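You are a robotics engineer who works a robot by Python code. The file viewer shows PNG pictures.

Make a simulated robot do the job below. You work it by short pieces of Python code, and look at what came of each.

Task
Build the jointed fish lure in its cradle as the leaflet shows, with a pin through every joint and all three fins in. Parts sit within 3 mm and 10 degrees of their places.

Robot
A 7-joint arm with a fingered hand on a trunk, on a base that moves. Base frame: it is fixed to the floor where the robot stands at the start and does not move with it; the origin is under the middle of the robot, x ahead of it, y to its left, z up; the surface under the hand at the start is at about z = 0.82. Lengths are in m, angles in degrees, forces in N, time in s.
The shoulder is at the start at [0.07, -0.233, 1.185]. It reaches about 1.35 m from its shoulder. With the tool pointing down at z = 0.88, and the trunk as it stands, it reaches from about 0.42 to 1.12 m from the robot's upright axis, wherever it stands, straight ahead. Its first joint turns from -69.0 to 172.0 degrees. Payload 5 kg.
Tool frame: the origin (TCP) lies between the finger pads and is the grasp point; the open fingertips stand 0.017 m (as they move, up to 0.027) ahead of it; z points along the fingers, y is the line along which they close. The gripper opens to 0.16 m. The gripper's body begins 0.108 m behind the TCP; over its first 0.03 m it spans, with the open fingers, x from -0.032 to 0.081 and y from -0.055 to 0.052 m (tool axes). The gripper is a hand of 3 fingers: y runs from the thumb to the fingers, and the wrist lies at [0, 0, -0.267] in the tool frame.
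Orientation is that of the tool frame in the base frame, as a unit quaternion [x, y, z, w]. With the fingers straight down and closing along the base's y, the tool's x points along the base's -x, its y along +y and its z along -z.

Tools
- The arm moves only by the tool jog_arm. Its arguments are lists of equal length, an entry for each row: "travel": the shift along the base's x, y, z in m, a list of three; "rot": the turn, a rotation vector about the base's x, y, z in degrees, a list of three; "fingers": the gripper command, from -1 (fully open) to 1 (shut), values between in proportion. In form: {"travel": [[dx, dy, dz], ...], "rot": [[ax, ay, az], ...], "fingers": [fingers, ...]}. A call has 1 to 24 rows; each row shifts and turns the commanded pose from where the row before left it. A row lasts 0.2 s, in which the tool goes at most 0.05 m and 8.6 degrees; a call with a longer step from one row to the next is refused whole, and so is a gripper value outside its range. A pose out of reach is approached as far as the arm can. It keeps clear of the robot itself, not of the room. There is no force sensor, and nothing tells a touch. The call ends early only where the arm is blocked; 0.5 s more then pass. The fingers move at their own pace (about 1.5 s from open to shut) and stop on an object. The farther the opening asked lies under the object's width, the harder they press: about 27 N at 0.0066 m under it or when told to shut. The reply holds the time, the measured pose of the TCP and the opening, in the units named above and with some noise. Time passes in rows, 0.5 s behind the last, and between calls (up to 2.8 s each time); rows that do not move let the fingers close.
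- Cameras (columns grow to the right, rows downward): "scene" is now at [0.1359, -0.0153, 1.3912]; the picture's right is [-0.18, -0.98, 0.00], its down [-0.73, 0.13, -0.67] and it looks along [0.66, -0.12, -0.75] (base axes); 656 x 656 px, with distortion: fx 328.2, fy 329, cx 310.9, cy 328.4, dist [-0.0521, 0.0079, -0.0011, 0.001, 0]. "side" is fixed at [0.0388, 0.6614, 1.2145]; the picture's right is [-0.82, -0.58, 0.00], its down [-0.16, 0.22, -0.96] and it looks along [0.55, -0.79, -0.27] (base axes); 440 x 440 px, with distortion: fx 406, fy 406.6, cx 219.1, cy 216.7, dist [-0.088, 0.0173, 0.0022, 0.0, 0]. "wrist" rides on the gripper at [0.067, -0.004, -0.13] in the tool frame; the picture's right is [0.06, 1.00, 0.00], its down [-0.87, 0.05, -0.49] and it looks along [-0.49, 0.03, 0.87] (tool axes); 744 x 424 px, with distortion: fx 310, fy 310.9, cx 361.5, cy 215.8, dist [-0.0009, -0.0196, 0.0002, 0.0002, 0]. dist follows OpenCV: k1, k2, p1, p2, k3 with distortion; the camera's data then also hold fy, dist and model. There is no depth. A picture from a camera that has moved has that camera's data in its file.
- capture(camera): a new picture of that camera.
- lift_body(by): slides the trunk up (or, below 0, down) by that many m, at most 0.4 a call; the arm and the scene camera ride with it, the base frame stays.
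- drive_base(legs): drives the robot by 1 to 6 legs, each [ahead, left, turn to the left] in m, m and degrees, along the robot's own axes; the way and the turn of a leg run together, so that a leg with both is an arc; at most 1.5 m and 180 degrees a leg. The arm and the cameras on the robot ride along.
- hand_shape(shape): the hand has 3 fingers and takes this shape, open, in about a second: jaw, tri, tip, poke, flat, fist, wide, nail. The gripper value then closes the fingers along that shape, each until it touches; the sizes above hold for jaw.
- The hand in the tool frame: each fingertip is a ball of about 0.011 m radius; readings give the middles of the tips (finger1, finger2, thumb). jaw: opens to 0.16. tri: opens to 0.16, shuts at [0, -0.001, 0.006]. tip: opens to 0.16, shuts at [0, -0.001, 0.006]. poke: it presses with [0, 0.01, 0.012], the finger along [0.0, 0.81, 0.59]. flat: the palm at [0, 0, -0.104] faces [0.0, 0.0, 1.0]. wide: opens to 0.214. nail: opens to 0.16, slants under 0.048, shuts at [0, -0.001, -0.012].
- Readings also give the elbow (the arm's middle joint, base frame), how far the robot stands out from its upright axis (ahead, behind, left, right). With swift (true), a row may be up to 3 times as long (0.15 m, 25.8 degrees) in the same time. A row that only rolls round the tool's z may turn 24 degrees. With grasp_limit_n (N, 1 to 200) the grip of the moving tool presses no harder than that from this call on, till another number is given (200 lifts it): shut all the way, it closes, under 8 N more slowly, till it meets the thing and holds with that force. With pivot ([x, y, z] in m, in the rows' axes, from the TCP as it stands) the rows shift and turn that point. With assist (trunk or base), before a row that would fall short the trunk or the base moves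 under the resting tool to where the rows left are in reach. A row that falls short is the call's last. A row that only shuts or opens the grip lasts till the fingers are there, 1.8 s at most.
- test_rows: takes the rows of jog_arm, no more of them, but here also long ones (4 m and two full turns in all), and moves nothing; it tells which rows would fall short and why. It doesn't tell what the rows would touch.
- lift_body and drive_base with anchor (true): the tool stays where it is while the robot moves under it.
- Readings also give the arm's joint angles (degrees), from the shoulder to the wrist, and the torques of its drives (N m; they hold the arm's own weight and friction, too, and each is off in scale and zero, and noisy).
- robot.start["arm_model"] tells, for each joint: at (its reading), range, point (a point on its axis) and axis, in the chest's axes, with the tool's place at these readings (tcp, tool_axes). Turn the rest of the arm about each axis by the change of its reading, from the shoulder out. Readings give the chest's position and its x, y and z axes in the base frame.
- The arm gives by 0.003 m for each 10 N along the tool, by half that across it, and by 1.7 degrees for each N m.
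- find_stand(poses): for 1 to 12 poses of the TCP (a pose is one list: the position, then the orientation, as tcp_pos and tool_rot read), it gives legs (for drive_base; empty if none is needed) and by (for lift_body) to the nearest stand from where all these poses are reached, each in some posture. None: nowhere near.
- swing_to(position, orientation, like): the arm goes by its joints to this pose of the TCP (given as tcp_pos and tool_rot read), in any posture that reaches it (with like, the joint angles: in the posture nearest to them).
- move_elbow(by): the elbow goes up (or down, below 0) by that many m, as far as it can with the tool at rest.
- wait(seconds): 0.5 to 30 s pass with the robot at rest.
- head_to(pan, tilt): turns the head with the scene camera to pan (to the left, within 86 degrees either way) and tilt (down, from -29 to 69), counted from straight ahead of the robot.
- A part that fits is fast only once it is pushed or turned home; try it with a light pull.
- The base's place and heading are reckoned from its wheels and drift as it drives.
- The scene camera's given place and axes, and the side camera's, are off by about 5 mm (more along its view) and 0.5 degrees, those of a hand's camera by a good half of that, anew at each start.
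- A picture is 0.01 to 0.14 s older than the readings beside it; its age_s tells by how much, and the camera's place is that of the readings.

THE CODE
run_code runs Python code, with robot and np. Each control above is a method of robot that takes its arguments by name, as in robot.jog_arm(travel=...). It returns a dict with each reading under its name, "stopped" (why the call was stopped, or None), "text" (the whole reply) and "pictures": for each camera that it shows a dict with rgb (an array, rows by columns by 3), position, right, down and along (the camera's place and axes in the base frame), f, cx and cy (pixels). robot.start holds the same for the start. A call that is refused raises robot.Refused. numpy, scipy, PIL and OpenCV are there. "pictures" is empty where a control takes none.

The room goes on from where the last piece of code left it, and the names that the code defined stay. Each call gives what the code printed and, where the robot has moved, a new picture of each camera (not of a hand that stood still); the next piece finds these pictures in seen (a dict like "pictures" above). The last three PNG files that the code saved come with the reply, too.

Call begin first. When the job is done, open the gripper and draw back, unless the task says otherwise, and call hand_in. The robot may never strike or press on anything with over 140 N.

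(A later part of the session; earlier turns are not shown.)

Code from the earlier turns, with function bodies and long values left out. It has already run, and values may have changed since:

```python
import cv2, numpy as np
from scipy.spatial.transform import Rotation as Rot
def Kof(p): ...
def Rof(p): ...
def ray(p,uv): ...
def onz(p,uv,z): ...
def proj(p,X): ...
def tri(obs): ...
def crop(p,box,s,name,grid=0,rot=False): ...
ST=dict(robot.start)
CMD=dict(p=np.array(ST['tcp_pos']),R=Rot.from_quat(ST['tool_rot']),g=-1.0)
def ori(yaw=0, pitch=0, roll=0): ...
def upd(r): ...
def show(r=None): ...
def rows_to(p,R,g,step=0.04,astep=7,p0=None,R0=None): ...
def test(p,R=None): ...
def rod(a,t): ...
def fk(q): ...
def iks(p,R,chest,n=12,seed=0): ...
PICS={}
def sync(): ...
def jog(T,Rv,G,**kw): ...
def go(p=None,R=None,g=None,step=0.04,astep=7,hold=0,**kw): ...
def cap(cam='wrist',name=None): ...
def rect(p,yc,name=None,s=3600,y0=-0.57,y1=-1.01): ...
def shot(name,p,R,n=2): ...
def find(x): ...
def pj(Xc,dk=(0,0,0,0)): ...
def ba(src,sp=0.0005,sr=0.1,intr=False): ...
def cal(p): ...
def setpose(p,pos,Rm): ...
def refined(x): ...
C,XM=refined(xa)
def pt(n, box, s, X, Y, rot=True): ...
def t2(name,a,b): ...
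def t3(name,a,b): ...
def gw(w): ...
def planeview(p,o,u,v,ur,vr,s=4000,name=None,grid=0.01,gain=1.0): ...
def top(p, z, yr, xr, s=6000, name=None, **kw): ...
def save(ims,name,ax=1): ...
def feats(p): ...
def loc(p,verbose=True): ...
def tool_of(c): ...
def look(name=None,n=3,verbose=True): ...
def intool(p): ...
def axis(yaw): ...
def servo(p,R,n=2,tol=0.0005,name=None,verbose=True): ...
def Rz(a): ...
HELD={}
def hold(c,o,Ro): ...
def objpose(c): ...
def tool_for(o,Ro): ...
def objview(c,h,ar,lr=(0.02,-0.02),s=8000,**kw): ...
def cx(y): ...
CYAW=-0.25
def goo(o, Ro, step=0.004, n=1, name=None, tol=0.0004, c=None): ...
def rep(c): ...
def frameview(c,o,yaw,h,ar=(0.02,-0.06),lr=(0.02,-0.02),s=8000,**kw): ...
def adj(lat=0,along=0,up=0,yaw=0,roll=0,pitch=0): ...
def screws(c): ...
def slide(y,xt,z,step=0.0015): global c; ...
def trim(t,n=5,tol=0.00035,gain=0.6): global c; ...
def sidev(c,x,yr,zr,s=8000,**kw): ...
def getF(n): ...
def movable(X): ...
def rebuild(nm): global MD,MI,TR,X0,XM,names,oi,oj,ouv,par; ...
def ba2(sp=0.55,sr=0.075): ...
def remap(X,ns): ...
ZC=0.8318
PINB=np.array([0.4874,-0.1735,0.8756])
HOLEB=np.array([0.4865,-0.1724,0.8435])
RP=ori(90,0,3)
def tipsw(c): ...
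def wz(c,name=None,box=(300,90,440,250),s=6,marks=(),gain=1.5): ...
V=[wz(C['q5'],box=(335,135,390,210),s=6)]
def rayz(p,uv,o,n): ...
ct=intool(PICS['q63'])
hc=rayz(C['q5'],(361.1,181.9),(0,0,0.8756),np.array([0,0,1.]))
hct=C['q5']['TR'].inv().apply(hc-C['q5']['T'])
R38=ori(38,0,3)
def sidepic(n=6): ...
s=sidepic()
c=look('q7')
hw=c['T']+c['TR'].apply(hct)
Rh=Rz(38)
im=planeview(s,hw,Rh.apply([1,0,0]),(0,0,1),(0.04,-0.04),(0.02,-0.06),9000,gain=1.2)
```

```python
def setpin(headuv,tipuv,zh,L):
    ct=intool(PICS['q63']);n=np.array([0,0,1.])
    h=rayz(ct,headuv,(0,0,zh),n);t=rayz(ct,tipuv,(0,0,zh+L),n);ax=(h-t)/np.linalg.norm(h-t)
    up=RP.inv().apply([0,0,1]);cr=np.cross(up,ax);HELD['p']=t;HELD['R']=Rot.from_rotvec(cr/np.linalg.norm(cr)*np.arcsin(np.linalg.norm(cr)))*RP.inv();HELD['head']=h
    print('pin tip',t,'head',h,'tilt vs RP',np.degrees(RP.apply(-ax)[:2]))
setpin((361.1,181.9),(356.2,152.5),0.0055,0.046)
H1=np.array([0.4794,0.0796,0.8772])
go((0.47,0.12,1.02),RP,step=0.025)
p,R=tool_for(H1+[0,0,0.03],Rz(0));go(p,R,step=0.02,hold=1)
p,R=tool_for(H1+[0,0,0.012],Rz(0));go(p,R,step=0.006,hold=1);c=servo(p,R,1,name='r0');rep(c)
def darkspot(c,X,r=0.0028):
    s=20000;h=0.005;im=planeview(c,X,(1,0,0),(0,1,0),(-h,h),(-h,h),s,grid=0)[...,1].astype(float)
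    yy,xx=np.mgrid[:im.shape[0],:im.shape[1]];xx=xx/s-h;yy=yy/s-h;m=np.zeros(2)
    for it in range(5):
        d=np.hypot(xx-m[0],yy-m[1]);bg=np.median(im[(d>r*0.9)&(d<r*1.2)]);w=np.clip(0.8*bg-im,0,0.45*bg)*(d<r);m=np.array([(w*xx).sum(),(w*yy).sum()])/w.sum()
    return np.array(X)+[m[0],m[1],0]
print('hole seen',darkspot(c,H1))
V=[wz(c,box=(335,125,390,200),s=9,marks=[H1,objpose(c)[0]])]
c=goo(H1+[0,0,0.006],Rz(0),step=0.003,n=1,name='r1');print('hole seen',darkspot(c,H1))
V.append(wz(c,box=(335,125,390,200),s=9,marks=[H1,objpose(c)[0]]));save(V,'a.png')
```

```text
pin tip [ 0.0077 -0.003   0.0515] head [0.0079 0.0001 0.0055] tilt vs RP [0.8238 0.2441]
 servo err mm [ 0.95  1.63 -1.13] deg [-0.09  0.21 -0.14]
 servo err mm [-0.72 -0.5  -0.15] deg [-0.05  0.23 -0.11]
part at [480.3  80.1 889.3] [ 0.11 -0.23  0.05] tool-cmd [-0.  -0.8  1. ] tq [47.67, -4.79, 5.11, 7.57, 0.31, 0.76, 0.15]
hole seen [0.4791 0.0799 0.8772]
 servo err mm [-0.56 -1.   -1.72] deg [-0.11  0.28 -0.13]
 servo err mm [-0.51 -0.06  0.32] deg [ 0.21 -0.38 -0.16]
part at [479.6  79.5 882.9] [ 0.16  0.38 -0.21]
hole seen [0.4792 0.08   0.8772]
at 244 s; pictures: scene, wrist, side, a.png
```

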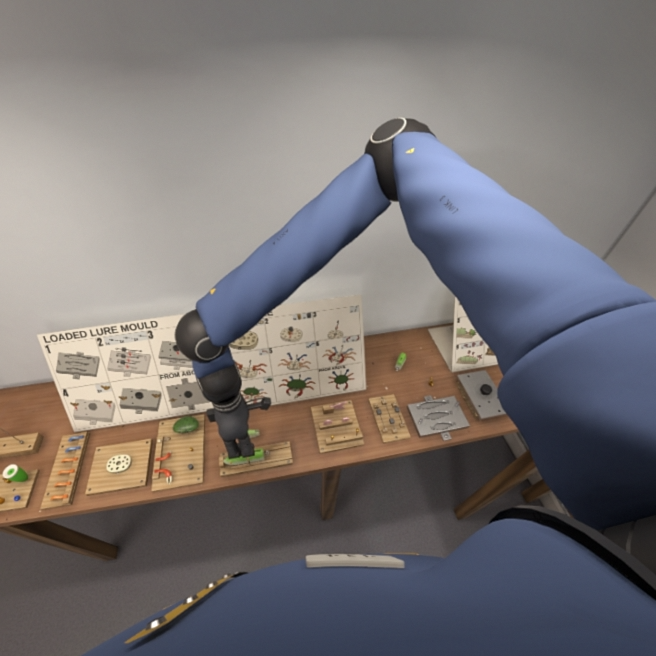

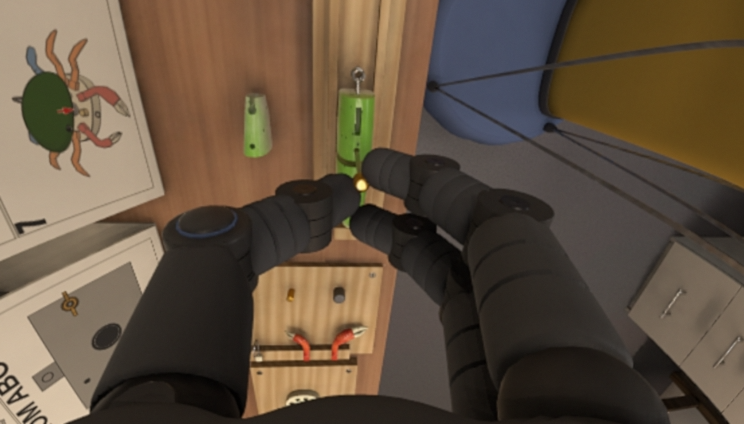

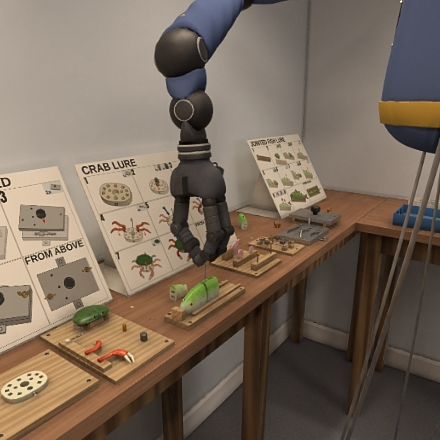

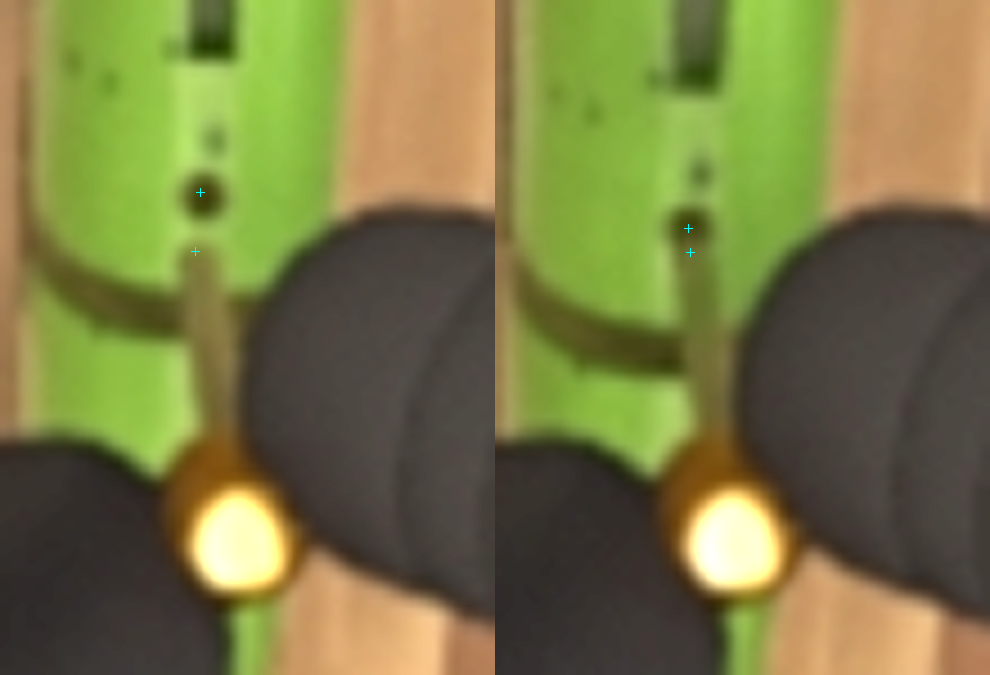

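```python
def stepto(t,gain=0.6,dead=0.0002,step=0.0015):
    global c
    o,_=objpose(c);e=np.array(t)-o;d=np.where(np.abs(e)>dead,gain*e,0);d[2]=e[2]
    go(CMD['p']+d,step=step,hold=1);c=look(n=2,verbose=False);rep(c);return c
T1=np.array([0.4793,0.0796,0.8772])
V=[]
for h in (0.003,0.0015):
    stepto(T1+[0,0,h]);V.append(wz(c,box=(340,135,380,195),s=7,marks=[H1]))
for k in range(4):
    if np.abs(objpose(c)[0]-T1)[:2].max()<0.00035: break
    stepto(T1+[0,0,0.0015])
for h in (-0.0005,-0.0025,-0.005):
    stepto(T1+[0,0,h],gain=0.4);V.append(wz(c,box=(340,135,380,195),s=7,marks=[H1]))
save(V,'a.png');print(ST['fingertips'])
```

```text
part at [478.4  78.4 879.9] [ 0.17  0.36 -0.19] tool-cmd [-0.1 -1.   1.7] tq [49.24, -4.03, 5.1, 8.93, 0.37, 0.45, 0.01]
part at [479.7  79.5 878.9] [ 0.19  0.38 -0.2 ] tool-cmd [ 0.7 -0.7  1.9] tq [47.24, -3.35, 3.72, 8.28, 0.27, 0.56, -0.13]
part at [479.1  79.9 878.9] [ 0.19  0.37 -0.17] tool-cmd [ 0.3 -0.3  2.2] tq [46.53, -2.85, 5.57, 8.46, 0.46, 0.51, -0.08]
part at [479.7  80.7 876.7] [ 0.15  0.31 -0.19] tool-cmd [0.8 0.6 2.1] tq [47.35, -4.19, 5.68, 7.17, 0.27, 0.67, 0.04]
part at [479.2  81.  874.4] [ 0.14  0.4  -0.27] tool-cmd [0.6 1.5 1.8] tq [48.16, -3.42, 5.05, 8.07, 0.38, 0.65, 0.09]
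part at [479.4  79.3 873.3] [ 0.14  0.38 -0.24] tool-cmd [0.8 0.3 2.9] tq [47.45, -3.75, 5.28, 7.79, 0.56, 0.62, -0.03]
[[0.0144, 0.01, 0.0067], [-0.0149, 0.0051, 0.0049], [0.0001, -0.0109, 0.004]]
at 248 s; pictures: scene, wrist, side, a.png
```

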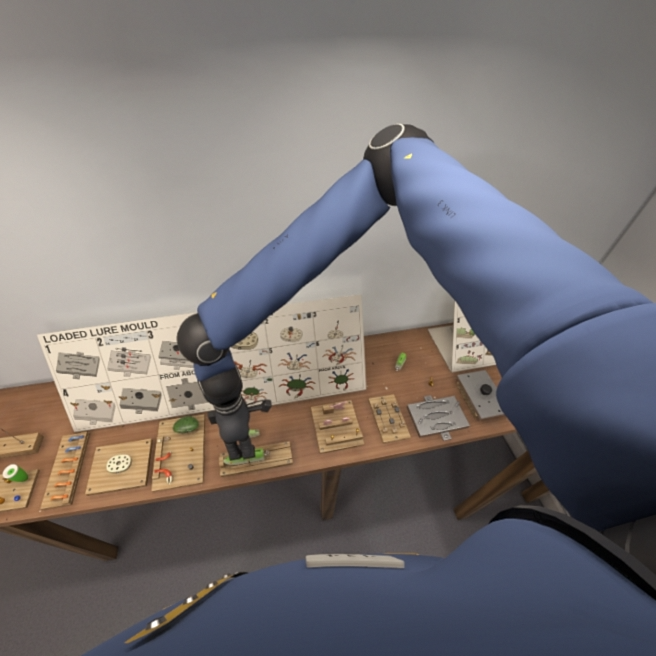

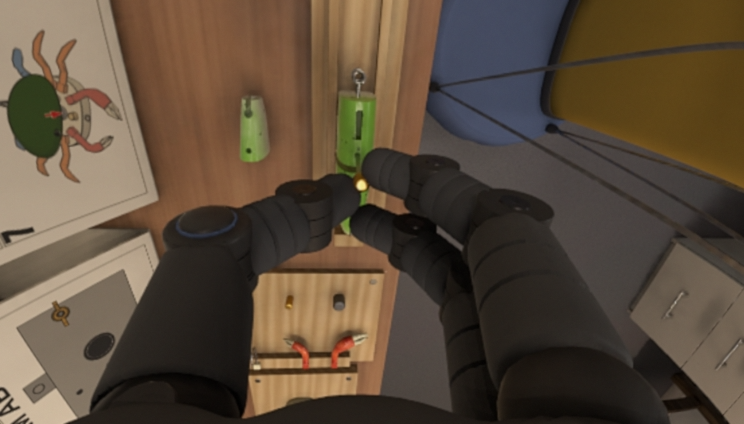

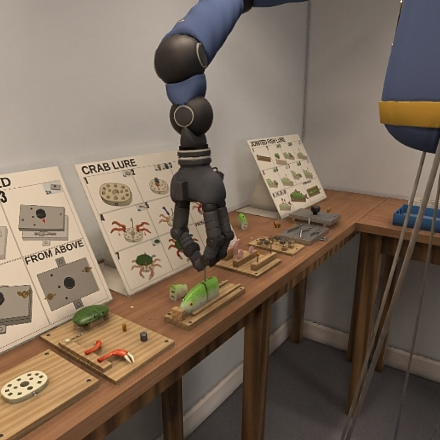

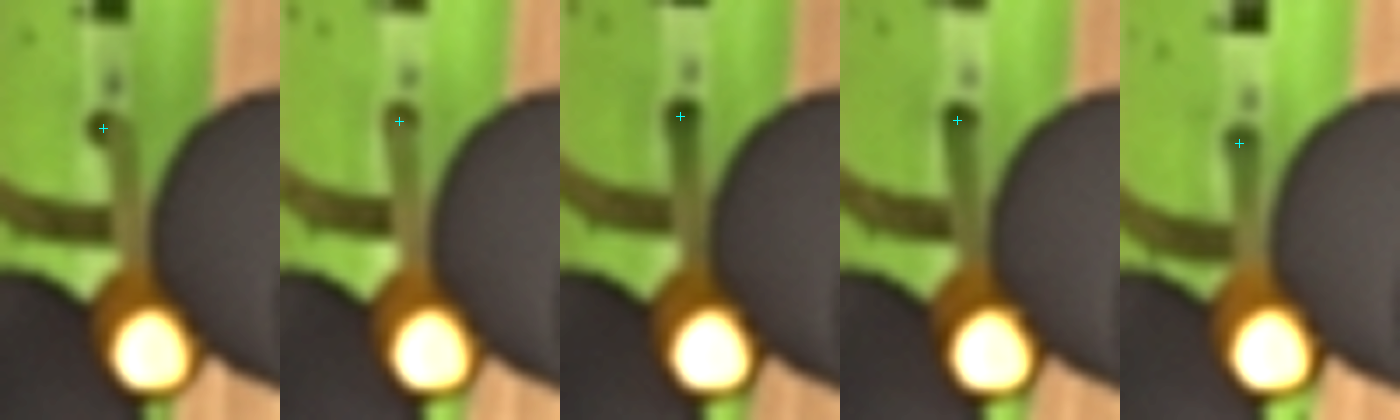

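```python
T1=np.array([0.4792,0.0798,0.8772]);V=[]
for h in (-0.009,-0.014,-0.018,-0.022,-0.026,-0.030):
    stepto(T1+[0,0,h],gain=0.5);V.append(wz(c,box=(335,135,385,200),s=5,marks=[H1]))
save(V,'a.png');print(ST['fingertips'])
```

```text
part at [479.9  79.6 867.2] [ 0.15  0.34 -0.21] tool-cmd [1.3 0.3 1.9] tq [47.85, -3.31, 3.97, 8.21, 0.44, 0.57, 0.06]
part at [478.9  80.4 863.5] [ 0.15  0.34 -0.22] tool-cmd [0.6 1.  2.2] tq [48.27, -3.49, 4.48, 8.44, 0.47, 0.69, 0.04]
part at [479.2  79.8 859.8] [ 0.13  0.37 -0.26] tool-cmd [0.8 0.8 2.9] tq [48.38, -3.72, 5.49, 8.12, 0.34, 0.51, -0.24]
part at [479.2  80.4 854.8] [ 0.13  0.41 -0.26] tool-cmd [0.8 1.4 2.4] tq [48.35, -3.85, 4.49, 8.21, 0.37, 0.45, -0.2]
part at [478.8  80.2 851.7] [ 0.19  0.36 -0.19] tool-cmd [0.4 1.4 3. ] tq [47.27, -4.27, 4.78, 8.75, 0.48, 0.48, -0.06]
part at [479.2  79.8 846.6] [ 0.17  0.35 -0.2 ] tool-cmd [0.5 1.3 2.3] tq [47.77, -3.75, 4.88, 9.33, 0.37, 0.6, 0.11]
[[0.0144, 0.01, 0.0067], [-0.0149, 0.0051, 0.0049], [0.0001, -0.0109, 0.004]]
at 254 s; pictures: scene, wrist, side, a.png
```

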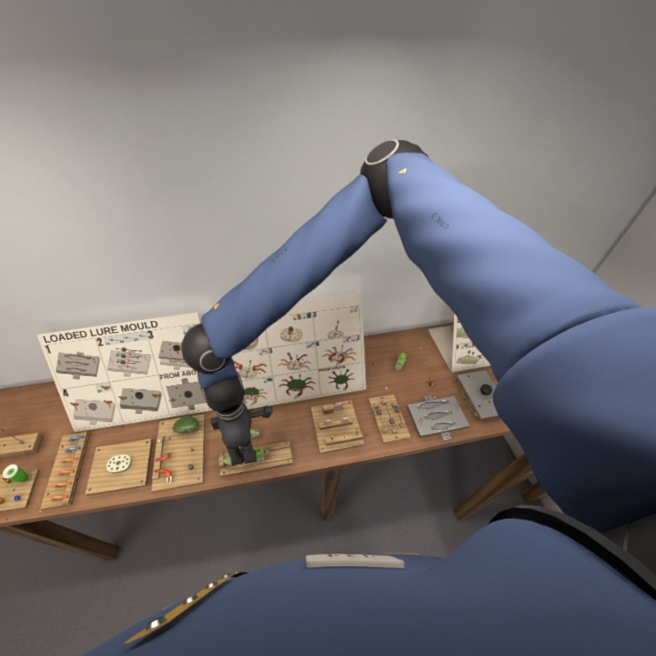

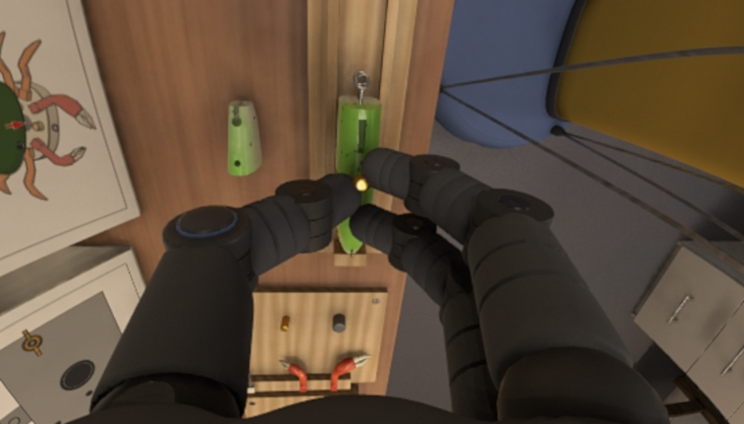

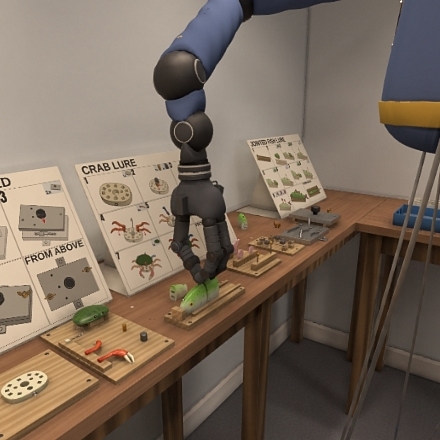

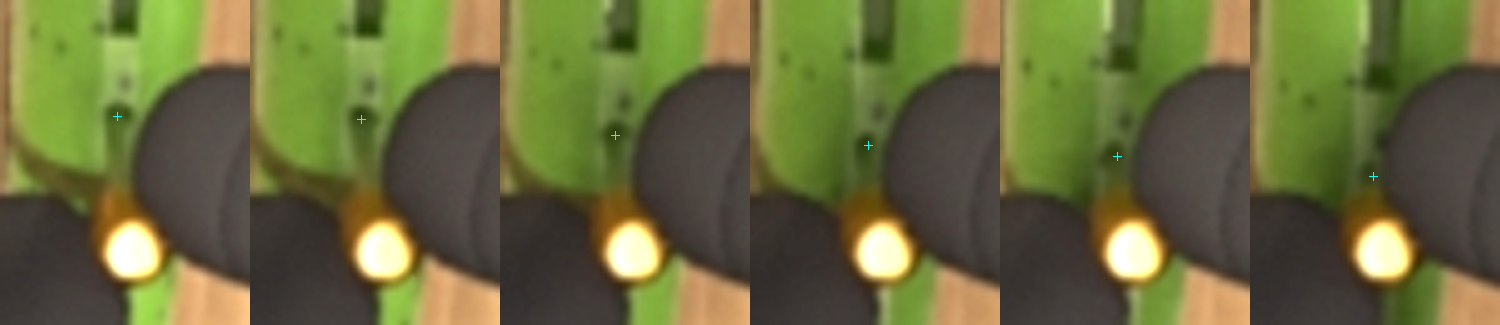

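```python
go(g=gw(0.010),hold=1);go(g=gw(0.03),hold=1);c=look('r2');print(ST['fingertips'])
go(CMD['p']+[0,0,0.04],step=0.01);go(g=-1)
go((0.50,0.07,0.94),ori(20,15),step=0.02);go((0.49,0.06,0.925),ori(0,33),hold=1);c=look('r3');print(c['position'])
save([sidev(c,0.4794,(0.16,0.02),(0.825,0.905),9000,gain=1.2)],'a.png')
```

```text
loc n 179 inl 149 sd [0.16 0.15 0.15] tool [0.4797 0.088  0.8982] ypr [90.15 -0.46  4.16] -cmd mm [0.4 1.3 2.5]
[[0.015, 0.0253, 0.0063], [-0.015, 0.0252, 0.0063], [-0.0004, -0.0265, 0.0054]]
loc n 313 inl 213 sd [0.08 0.11 0.16] tool [0.4923 0.0626 0.9289] ypr [ 0.3  33.11 -0.38] -cmd mm [2.3 2.6 3.9]
[0.3604 0.0592 1.0053]
at 263 s; pictures: scene, wrist, side, a.png
```

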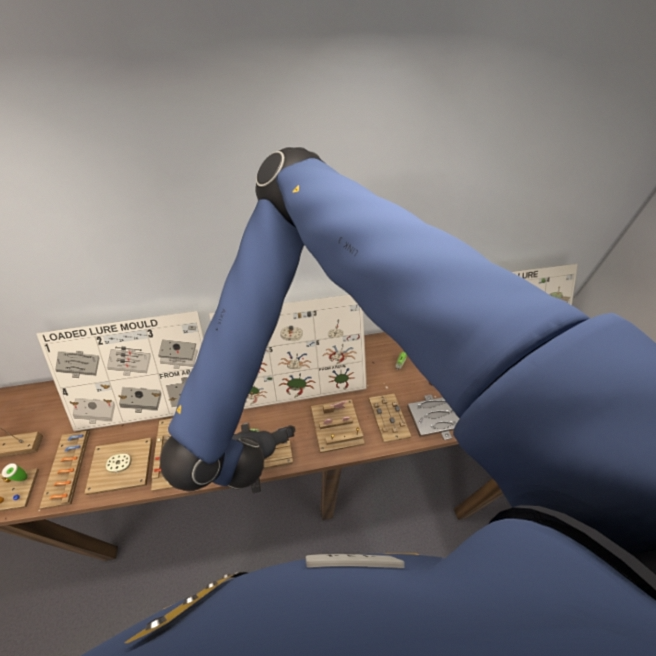

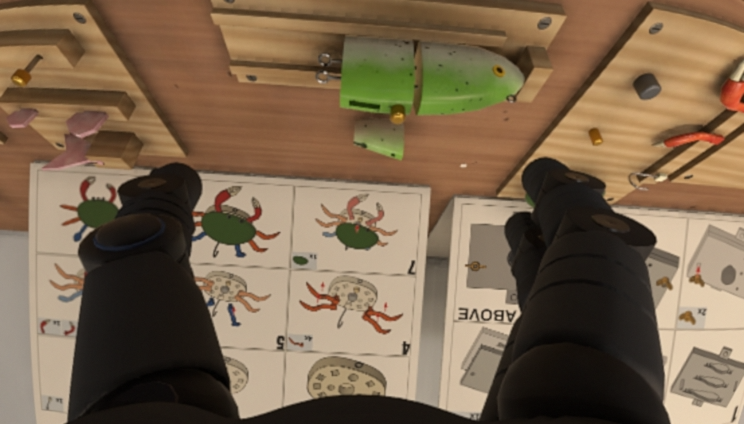

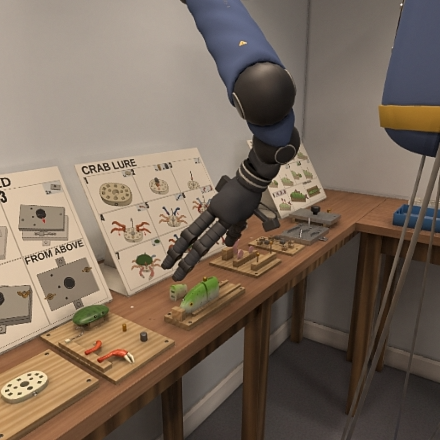

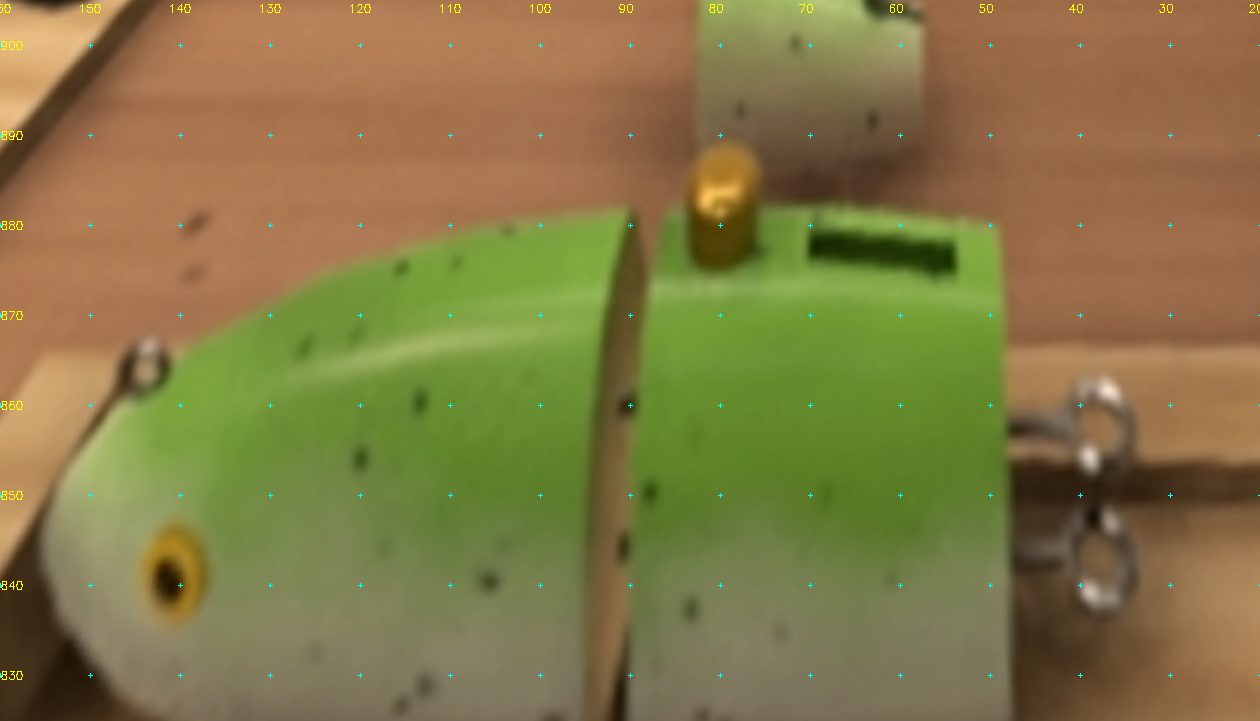

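```python
go((0.52,0.0,1.0),ori(0,0),step=0.03)
go((0.58,-0.40,1.02),ori(0,0))
go((0.69,-0.43,0.94),ori(0,0),g=gw(0.10),hold=3);c=look('b0');show()
B3=(220,40,500,280)
for nme,(X,Y),z in [('hole',(484,307),0.862),('eye',(345,497),0.843)]:
    print(nme,onz(C['s3a'],pt('s3a',B3,4,X,Y)[1],z))
go((0.66,-0.44,0.93),ori(0,20),hold=1);c=look('b1')
save([np.hstack([top(C[n],z,(-0.395,-0.455),(0.665,0.745),6000) for n in ('s3a','b0','b1')]) for z in (0.861,0.841)],'a.png',0)
```

```text
loc n 24 inl 8 sd [0.31 0.31 0.27] tool [ 0.6901 -0.4289  0.9398] ypr [-0.06  0.13 -0.43] -cmd mm [ 0.1  1.1 -0.2]
t 269.5 tcp [0.6902, -0.4283, 0.9398] ypr [-0.1  0.1 -0.2] w 0.0995 stop None q [94.2, 55.3, -122.7, 103.2, -61.2, -4.7, 46.2]
hole [ 0.7103 -0.4248  0.862 ]
eye [ 0.6787 -0.4005  0.843 ]
loc n 127 inl 53 sd [0.26 0.22 0.27] tool [ 0.6617 -0.4392  0.9299] ypr [-0.18 19.84 -0.25] -cmd mm [ 1.7  0.8 -0.1]
at 271 s; pictures: scene, wrist, side, a.png
```

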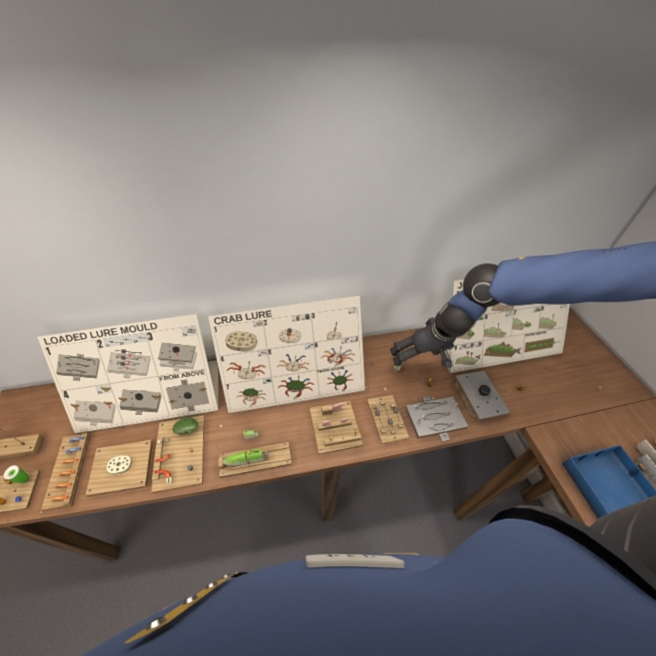

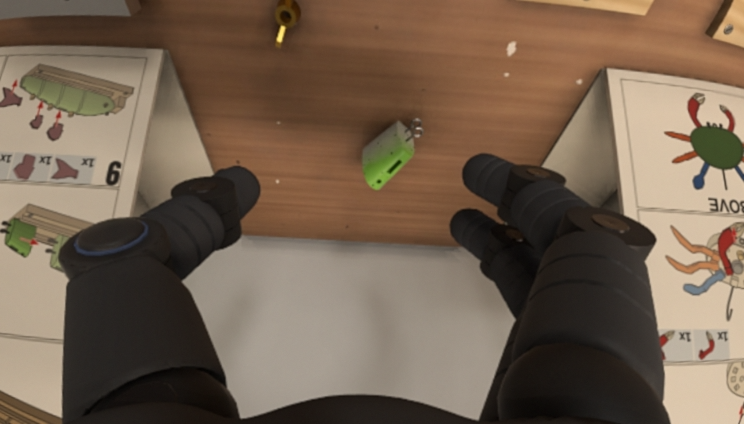

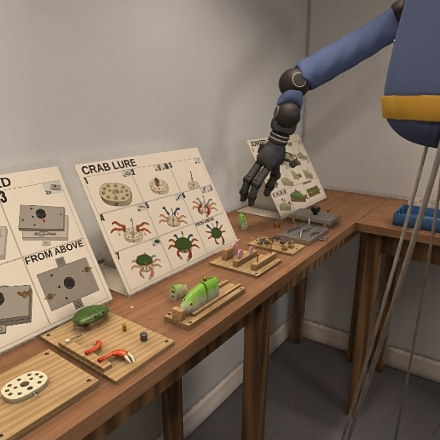

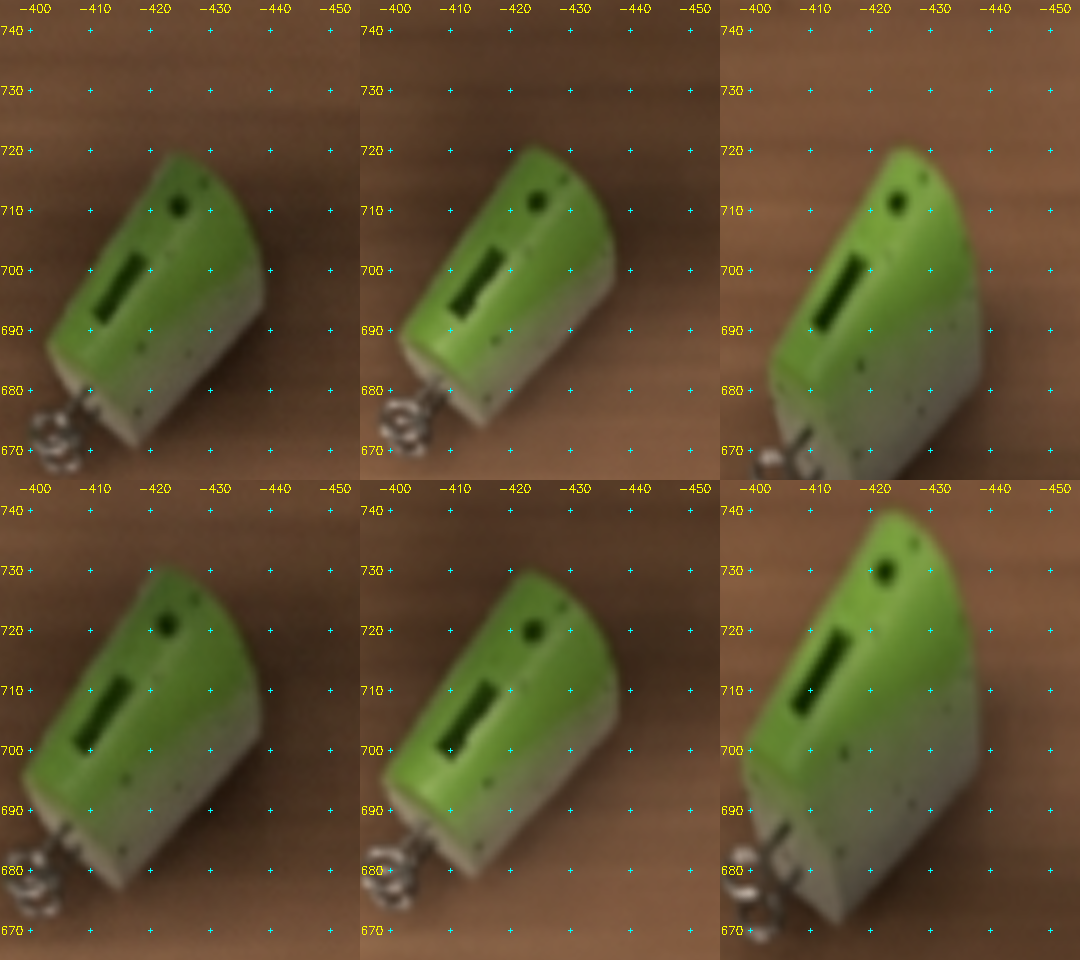

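```python
S3=dict(o=np.array([0.7112,-0.4245,0.8197]),yaw=-127.9)
Rg=ori(90+S3['yaw'],0,2)
pg=S3['o']-axis(S3['yaw'])*0.011+[0,0,0.0275]+Rg.apply([0,0.0003,0]);print(pg)
go(pg+[0,0,0.08],Rg,g=gw(0.05),step=0.02);go(g=gw(0.036),hold=2);print(ST['grip_width'],ST['fingertips'])
c=look('b2')
go(pg+[0,0,0.04],step=0.02,hold=1);c=look('b3');show()
save([np.hstack([frameview(C[n],S3['o'],S3['yaw'],h,s=9000) for h in (0.0413,0.0213)]) for n in ('b2','b3','b1')],'a.png',0)
```

```text
[ 0.7027 -0.4175  0.8472]
0.0355 [[0.0144, 0.0283, 0.0055], [-0.0147, 0.0289, 0.006], [-0.0002, -0.0287, 0.0055]]
loc n 1 inl 0 sd [1. 1. 1.] tool [ 0.7048 -0.4179  0.9296] ypr [-37.75   0.06   1.88] -cmd mm [ 2.1 -0.4  2.4]
loc n 1 inl 0 sd [1. 1. 1.] tool [ 0.7062 -0.4181  0.8887] ypr [-37.84   0.07   1.74] -cmd mm [ 3.5 -0.6  1.5]
t 275.0 tcp [0.7062, -0.4175, 0.8882] ypr [-37.7  -0.    1.8] w 0.0357 stop None q [86.1, 53.9, -118.1, 98.2, -57.5, -6.6, 80.5]
at 275 s; pictures: scene, wrist, side, a.png
```

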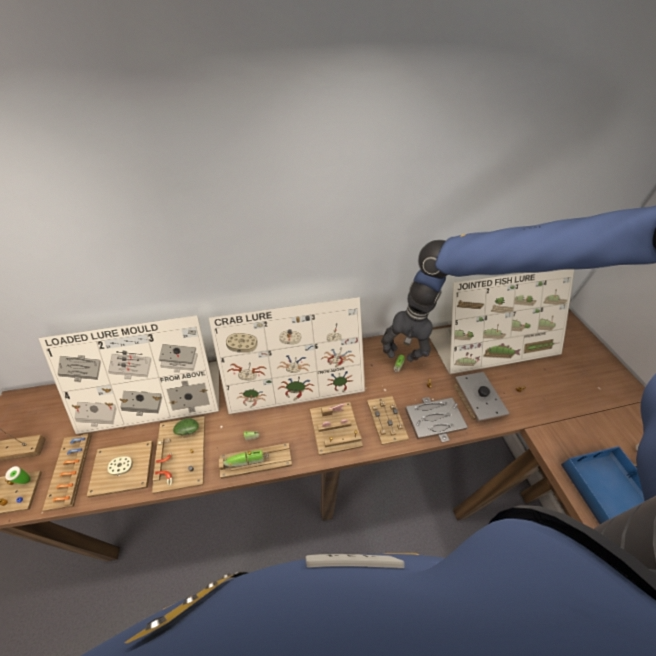

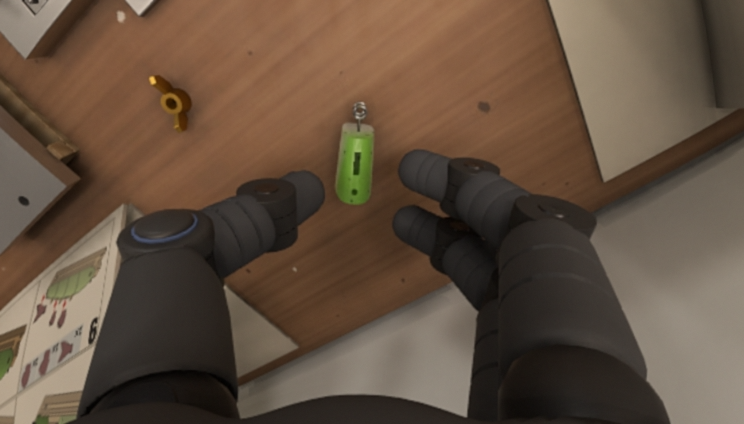

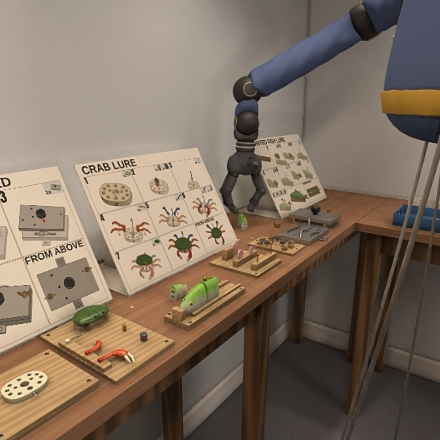

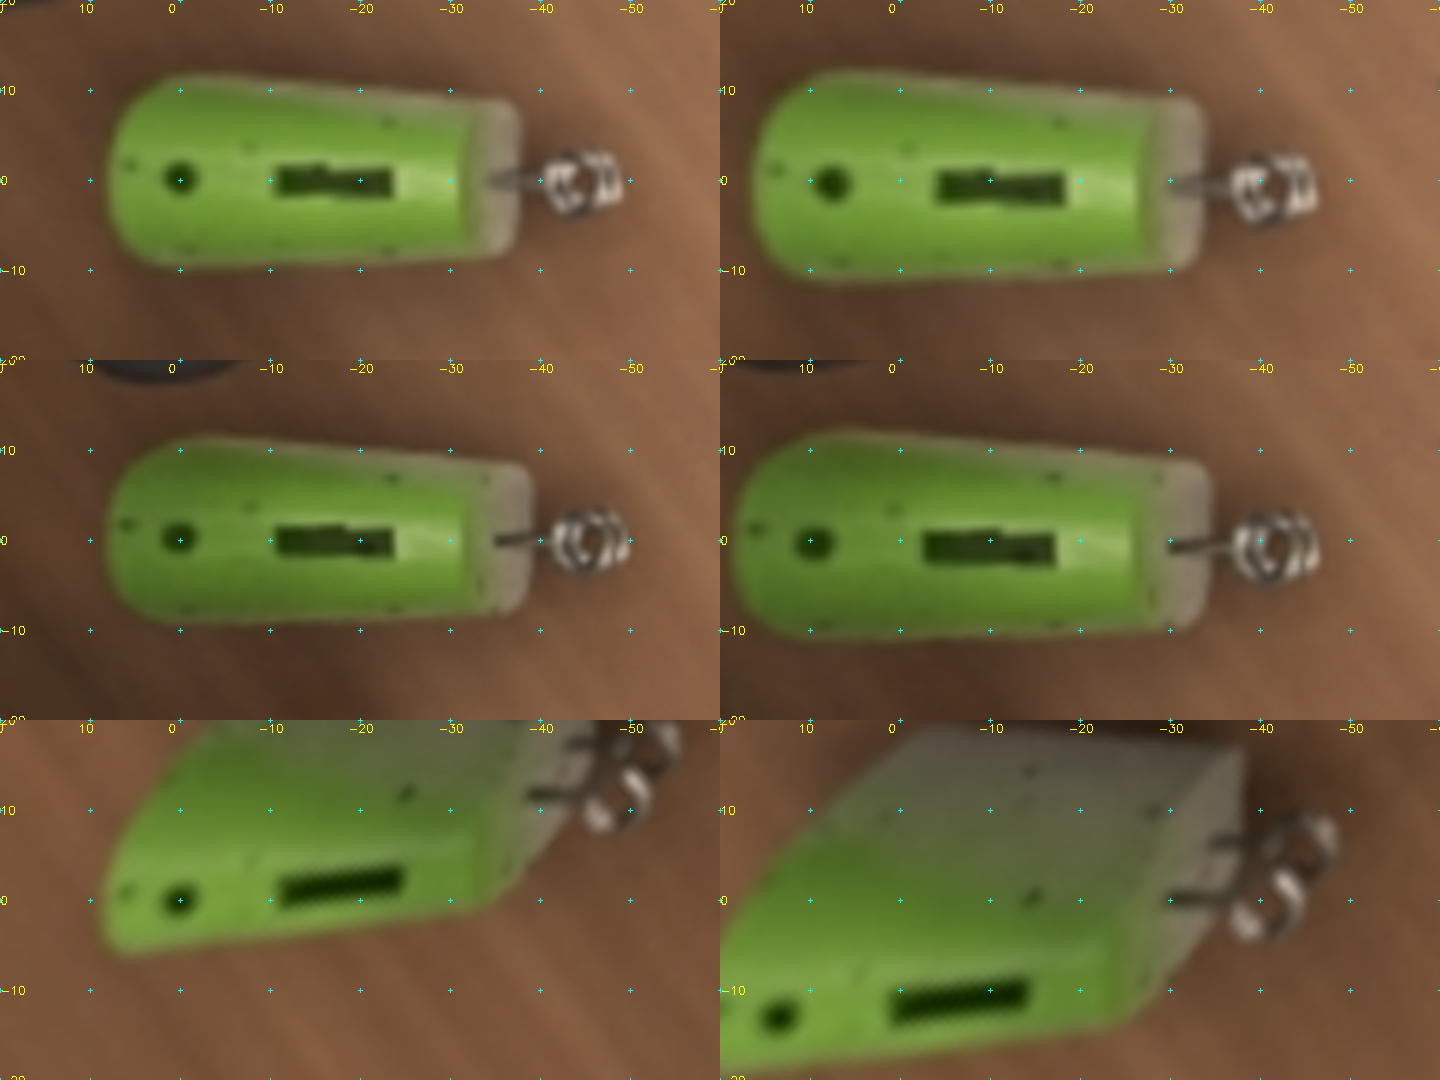

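```python
S3['yaw']=-129.5;Rg=ori(90+S3['yaw'],0,2)
def rel_servo(S,hh,off,Rg,n=2,name=None,tol=0.0006):
    global c
    for i in range(n+1):
        c=look(name,n=2,verbose=False);h=darkspot(c,S['o']+[0,0,hh]);o=h-[0,0,hh];e=o+off-c['T'];print('hole',h,'err',(e*1000).round(1))
        if np.abs(e).max()<tol or i==n: return o
        go(CMD['p']+0.8*e,Rg,hold=1)
off=-axis(S3['yaw'])*0.0105+[0,0,0.0275]+Rg.apply([0,0.0003,0])
rel_servo(S3,0.0413,off+[0,0,0.04],Rg,1)
go(CMD['p']+[0,0,-0.040],step=0.008,hold=1);S3['o']=rel_servo(S3,0.0413,off,Rg,2,'b4')
go(g=gw(0.026),hold=1,grasp_limit_n=8);print(ST['grip_width'],ST['fingertips'])
go(g=gw(0.010),hold=3,grasp_limit_n=8);print(ST['grip_width'],ST['fingertips'])
c=look('b5')
go(CMD['p']+[0,0,0.01],step=0.004);go(CMD['p']+[0,0,0.05],step=0.015);c=look('b6')
hold(C['b4'],S3['o'],Rz(S3['yaw']))
save([np.hstack([objview(C[n],h,(0.02,-0.06),s=9000) for h in (0.0413,0.0203)]) for n in ('b4','b5','b6')],'a.png',0)
```

```text
hole [ 0.7111 -0.4248  0.861 ] err [-3.   0.2 -1.5]
hole [ 0.7122 -0.4243  0.861 ] err [-0.5 -0.1  0.4]
hole [ 0.7106 -0.4251  0.861 ] err [0.9 0.7 0.5]
hole [ 0.7126 -0.4244  0.861 ] err [ 1.  -1.1 -1.5]
hole [ 0.7127 -0.425   0.861 ] err [-1.2 -0.7  0.2]
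0.0258 [[0.0148, 0.019, 0.0054], [-0.0152, 0.0206, 0.0054], [0.0007, -0.0207, 0.0023]]
0.0194 [[0.0145, 0.0195, 0.0057], [-0.0143, 0.0199, 0.0064], [-0.0005, -0.0203, 0.0037]]
loc n 2 inl 0 sd [1. 1. 1.] tool [ 0.706  -0.4173  0.8473] ypr [-39.28   0.02   1.79] -cmd mm [4.2 0.3 2.1]
loc n 1 inl 0 sd [1. 1. 1.] tool [ 0.7035 -0.4182  0.9079] ypr [-39.24  -0.05   1.91] -cmd mm [ 1.7 -0.6  2.7]
at 284 s; pictures: scene, wrist, side, a.png
```

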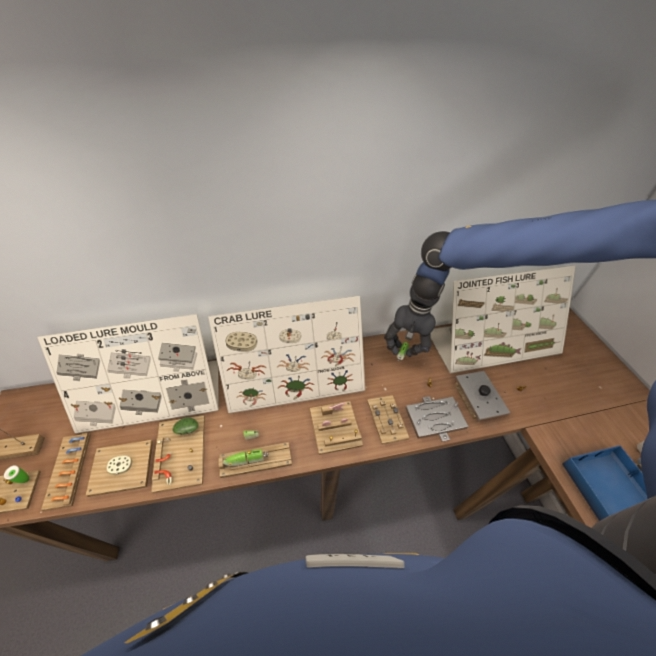

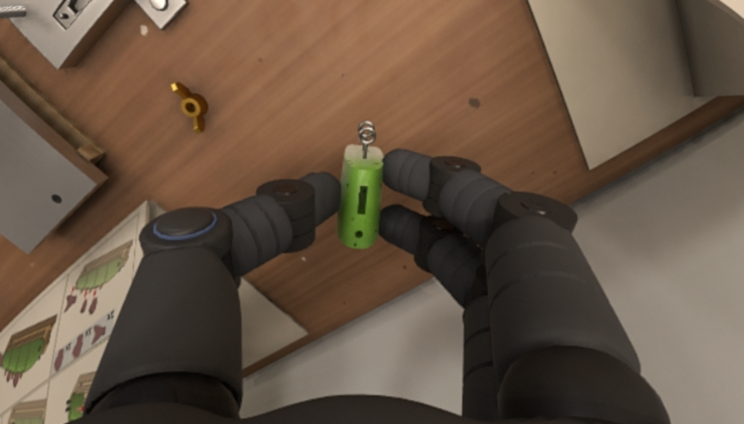

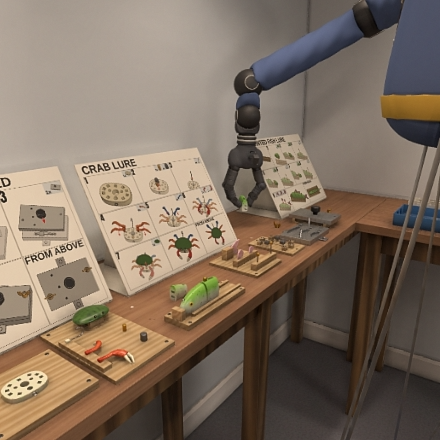

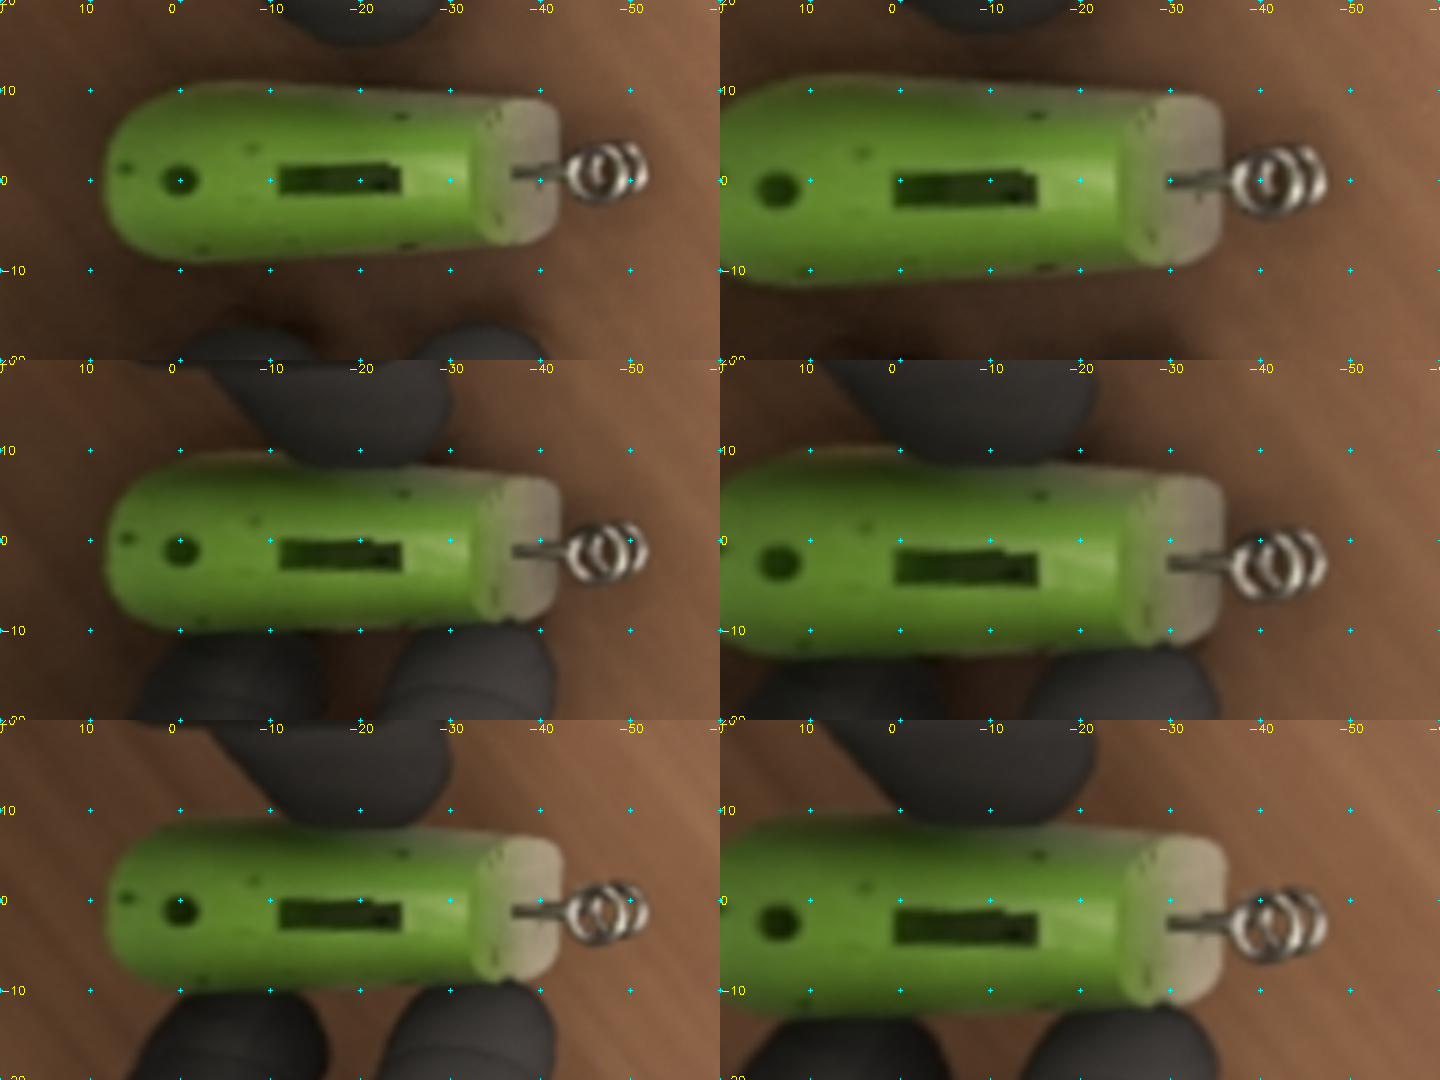

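```python
adj(lat=-1.25,along=-0.1,yaw=-2.0)
go((0.66,-0.42,0.98),step=0.02);go((0.55,-0.38,0.99),ori(0,0,2),step=0.025);go((0.50,-0.12,0.98),ori(70,0,2),step=0.025)
p,R=tool_for((0.4794,0.010,ZC+0.06),Rz(CYAW));go(p,R,step=0.02,hold=1);c=look('b7')
p,R=tool_for((0.4794,0.010,ZC+0.015),Rz(CYAW));go(p,R,step=0.01,hold=1);c=servo(p,R,1,name='b8');rep(c)
save([top(C[n],0.858,(0.10,-0.04),(0.46,0.50),9000) for n in ('r2','b7')]+[np.hstack([objview(c,h,(0.015,-0.055),s=9000)[:,:630] for h in (0.0413,0.0203)])],'a.png',0)
```

```text
loc n 189 inl 131 sd [0.15 0.12 0.13] tool [0.4807 0.0021 0.9223] ypr [92.2   0.05  1.63] -cmd mm [1.3 2.  3.2]
 servo err mm [-1.91  0.14 -3.25] deg [-0.14  0.22 -0.15]
 servo err mm [-0.08 -0.59 -1.3 ] deg [-0.07  0.13 -0.15]
part at [479.5  10.6 848.1] [-0.1  -0.13  0.07] tool-cmd [1.6 0.5 3.9] tq [47.91, -5.03, 4.79, 11.65, 0.28, 0.51, 0.0]
at 295 s; pictures: scene, wrist, side, a.png
```

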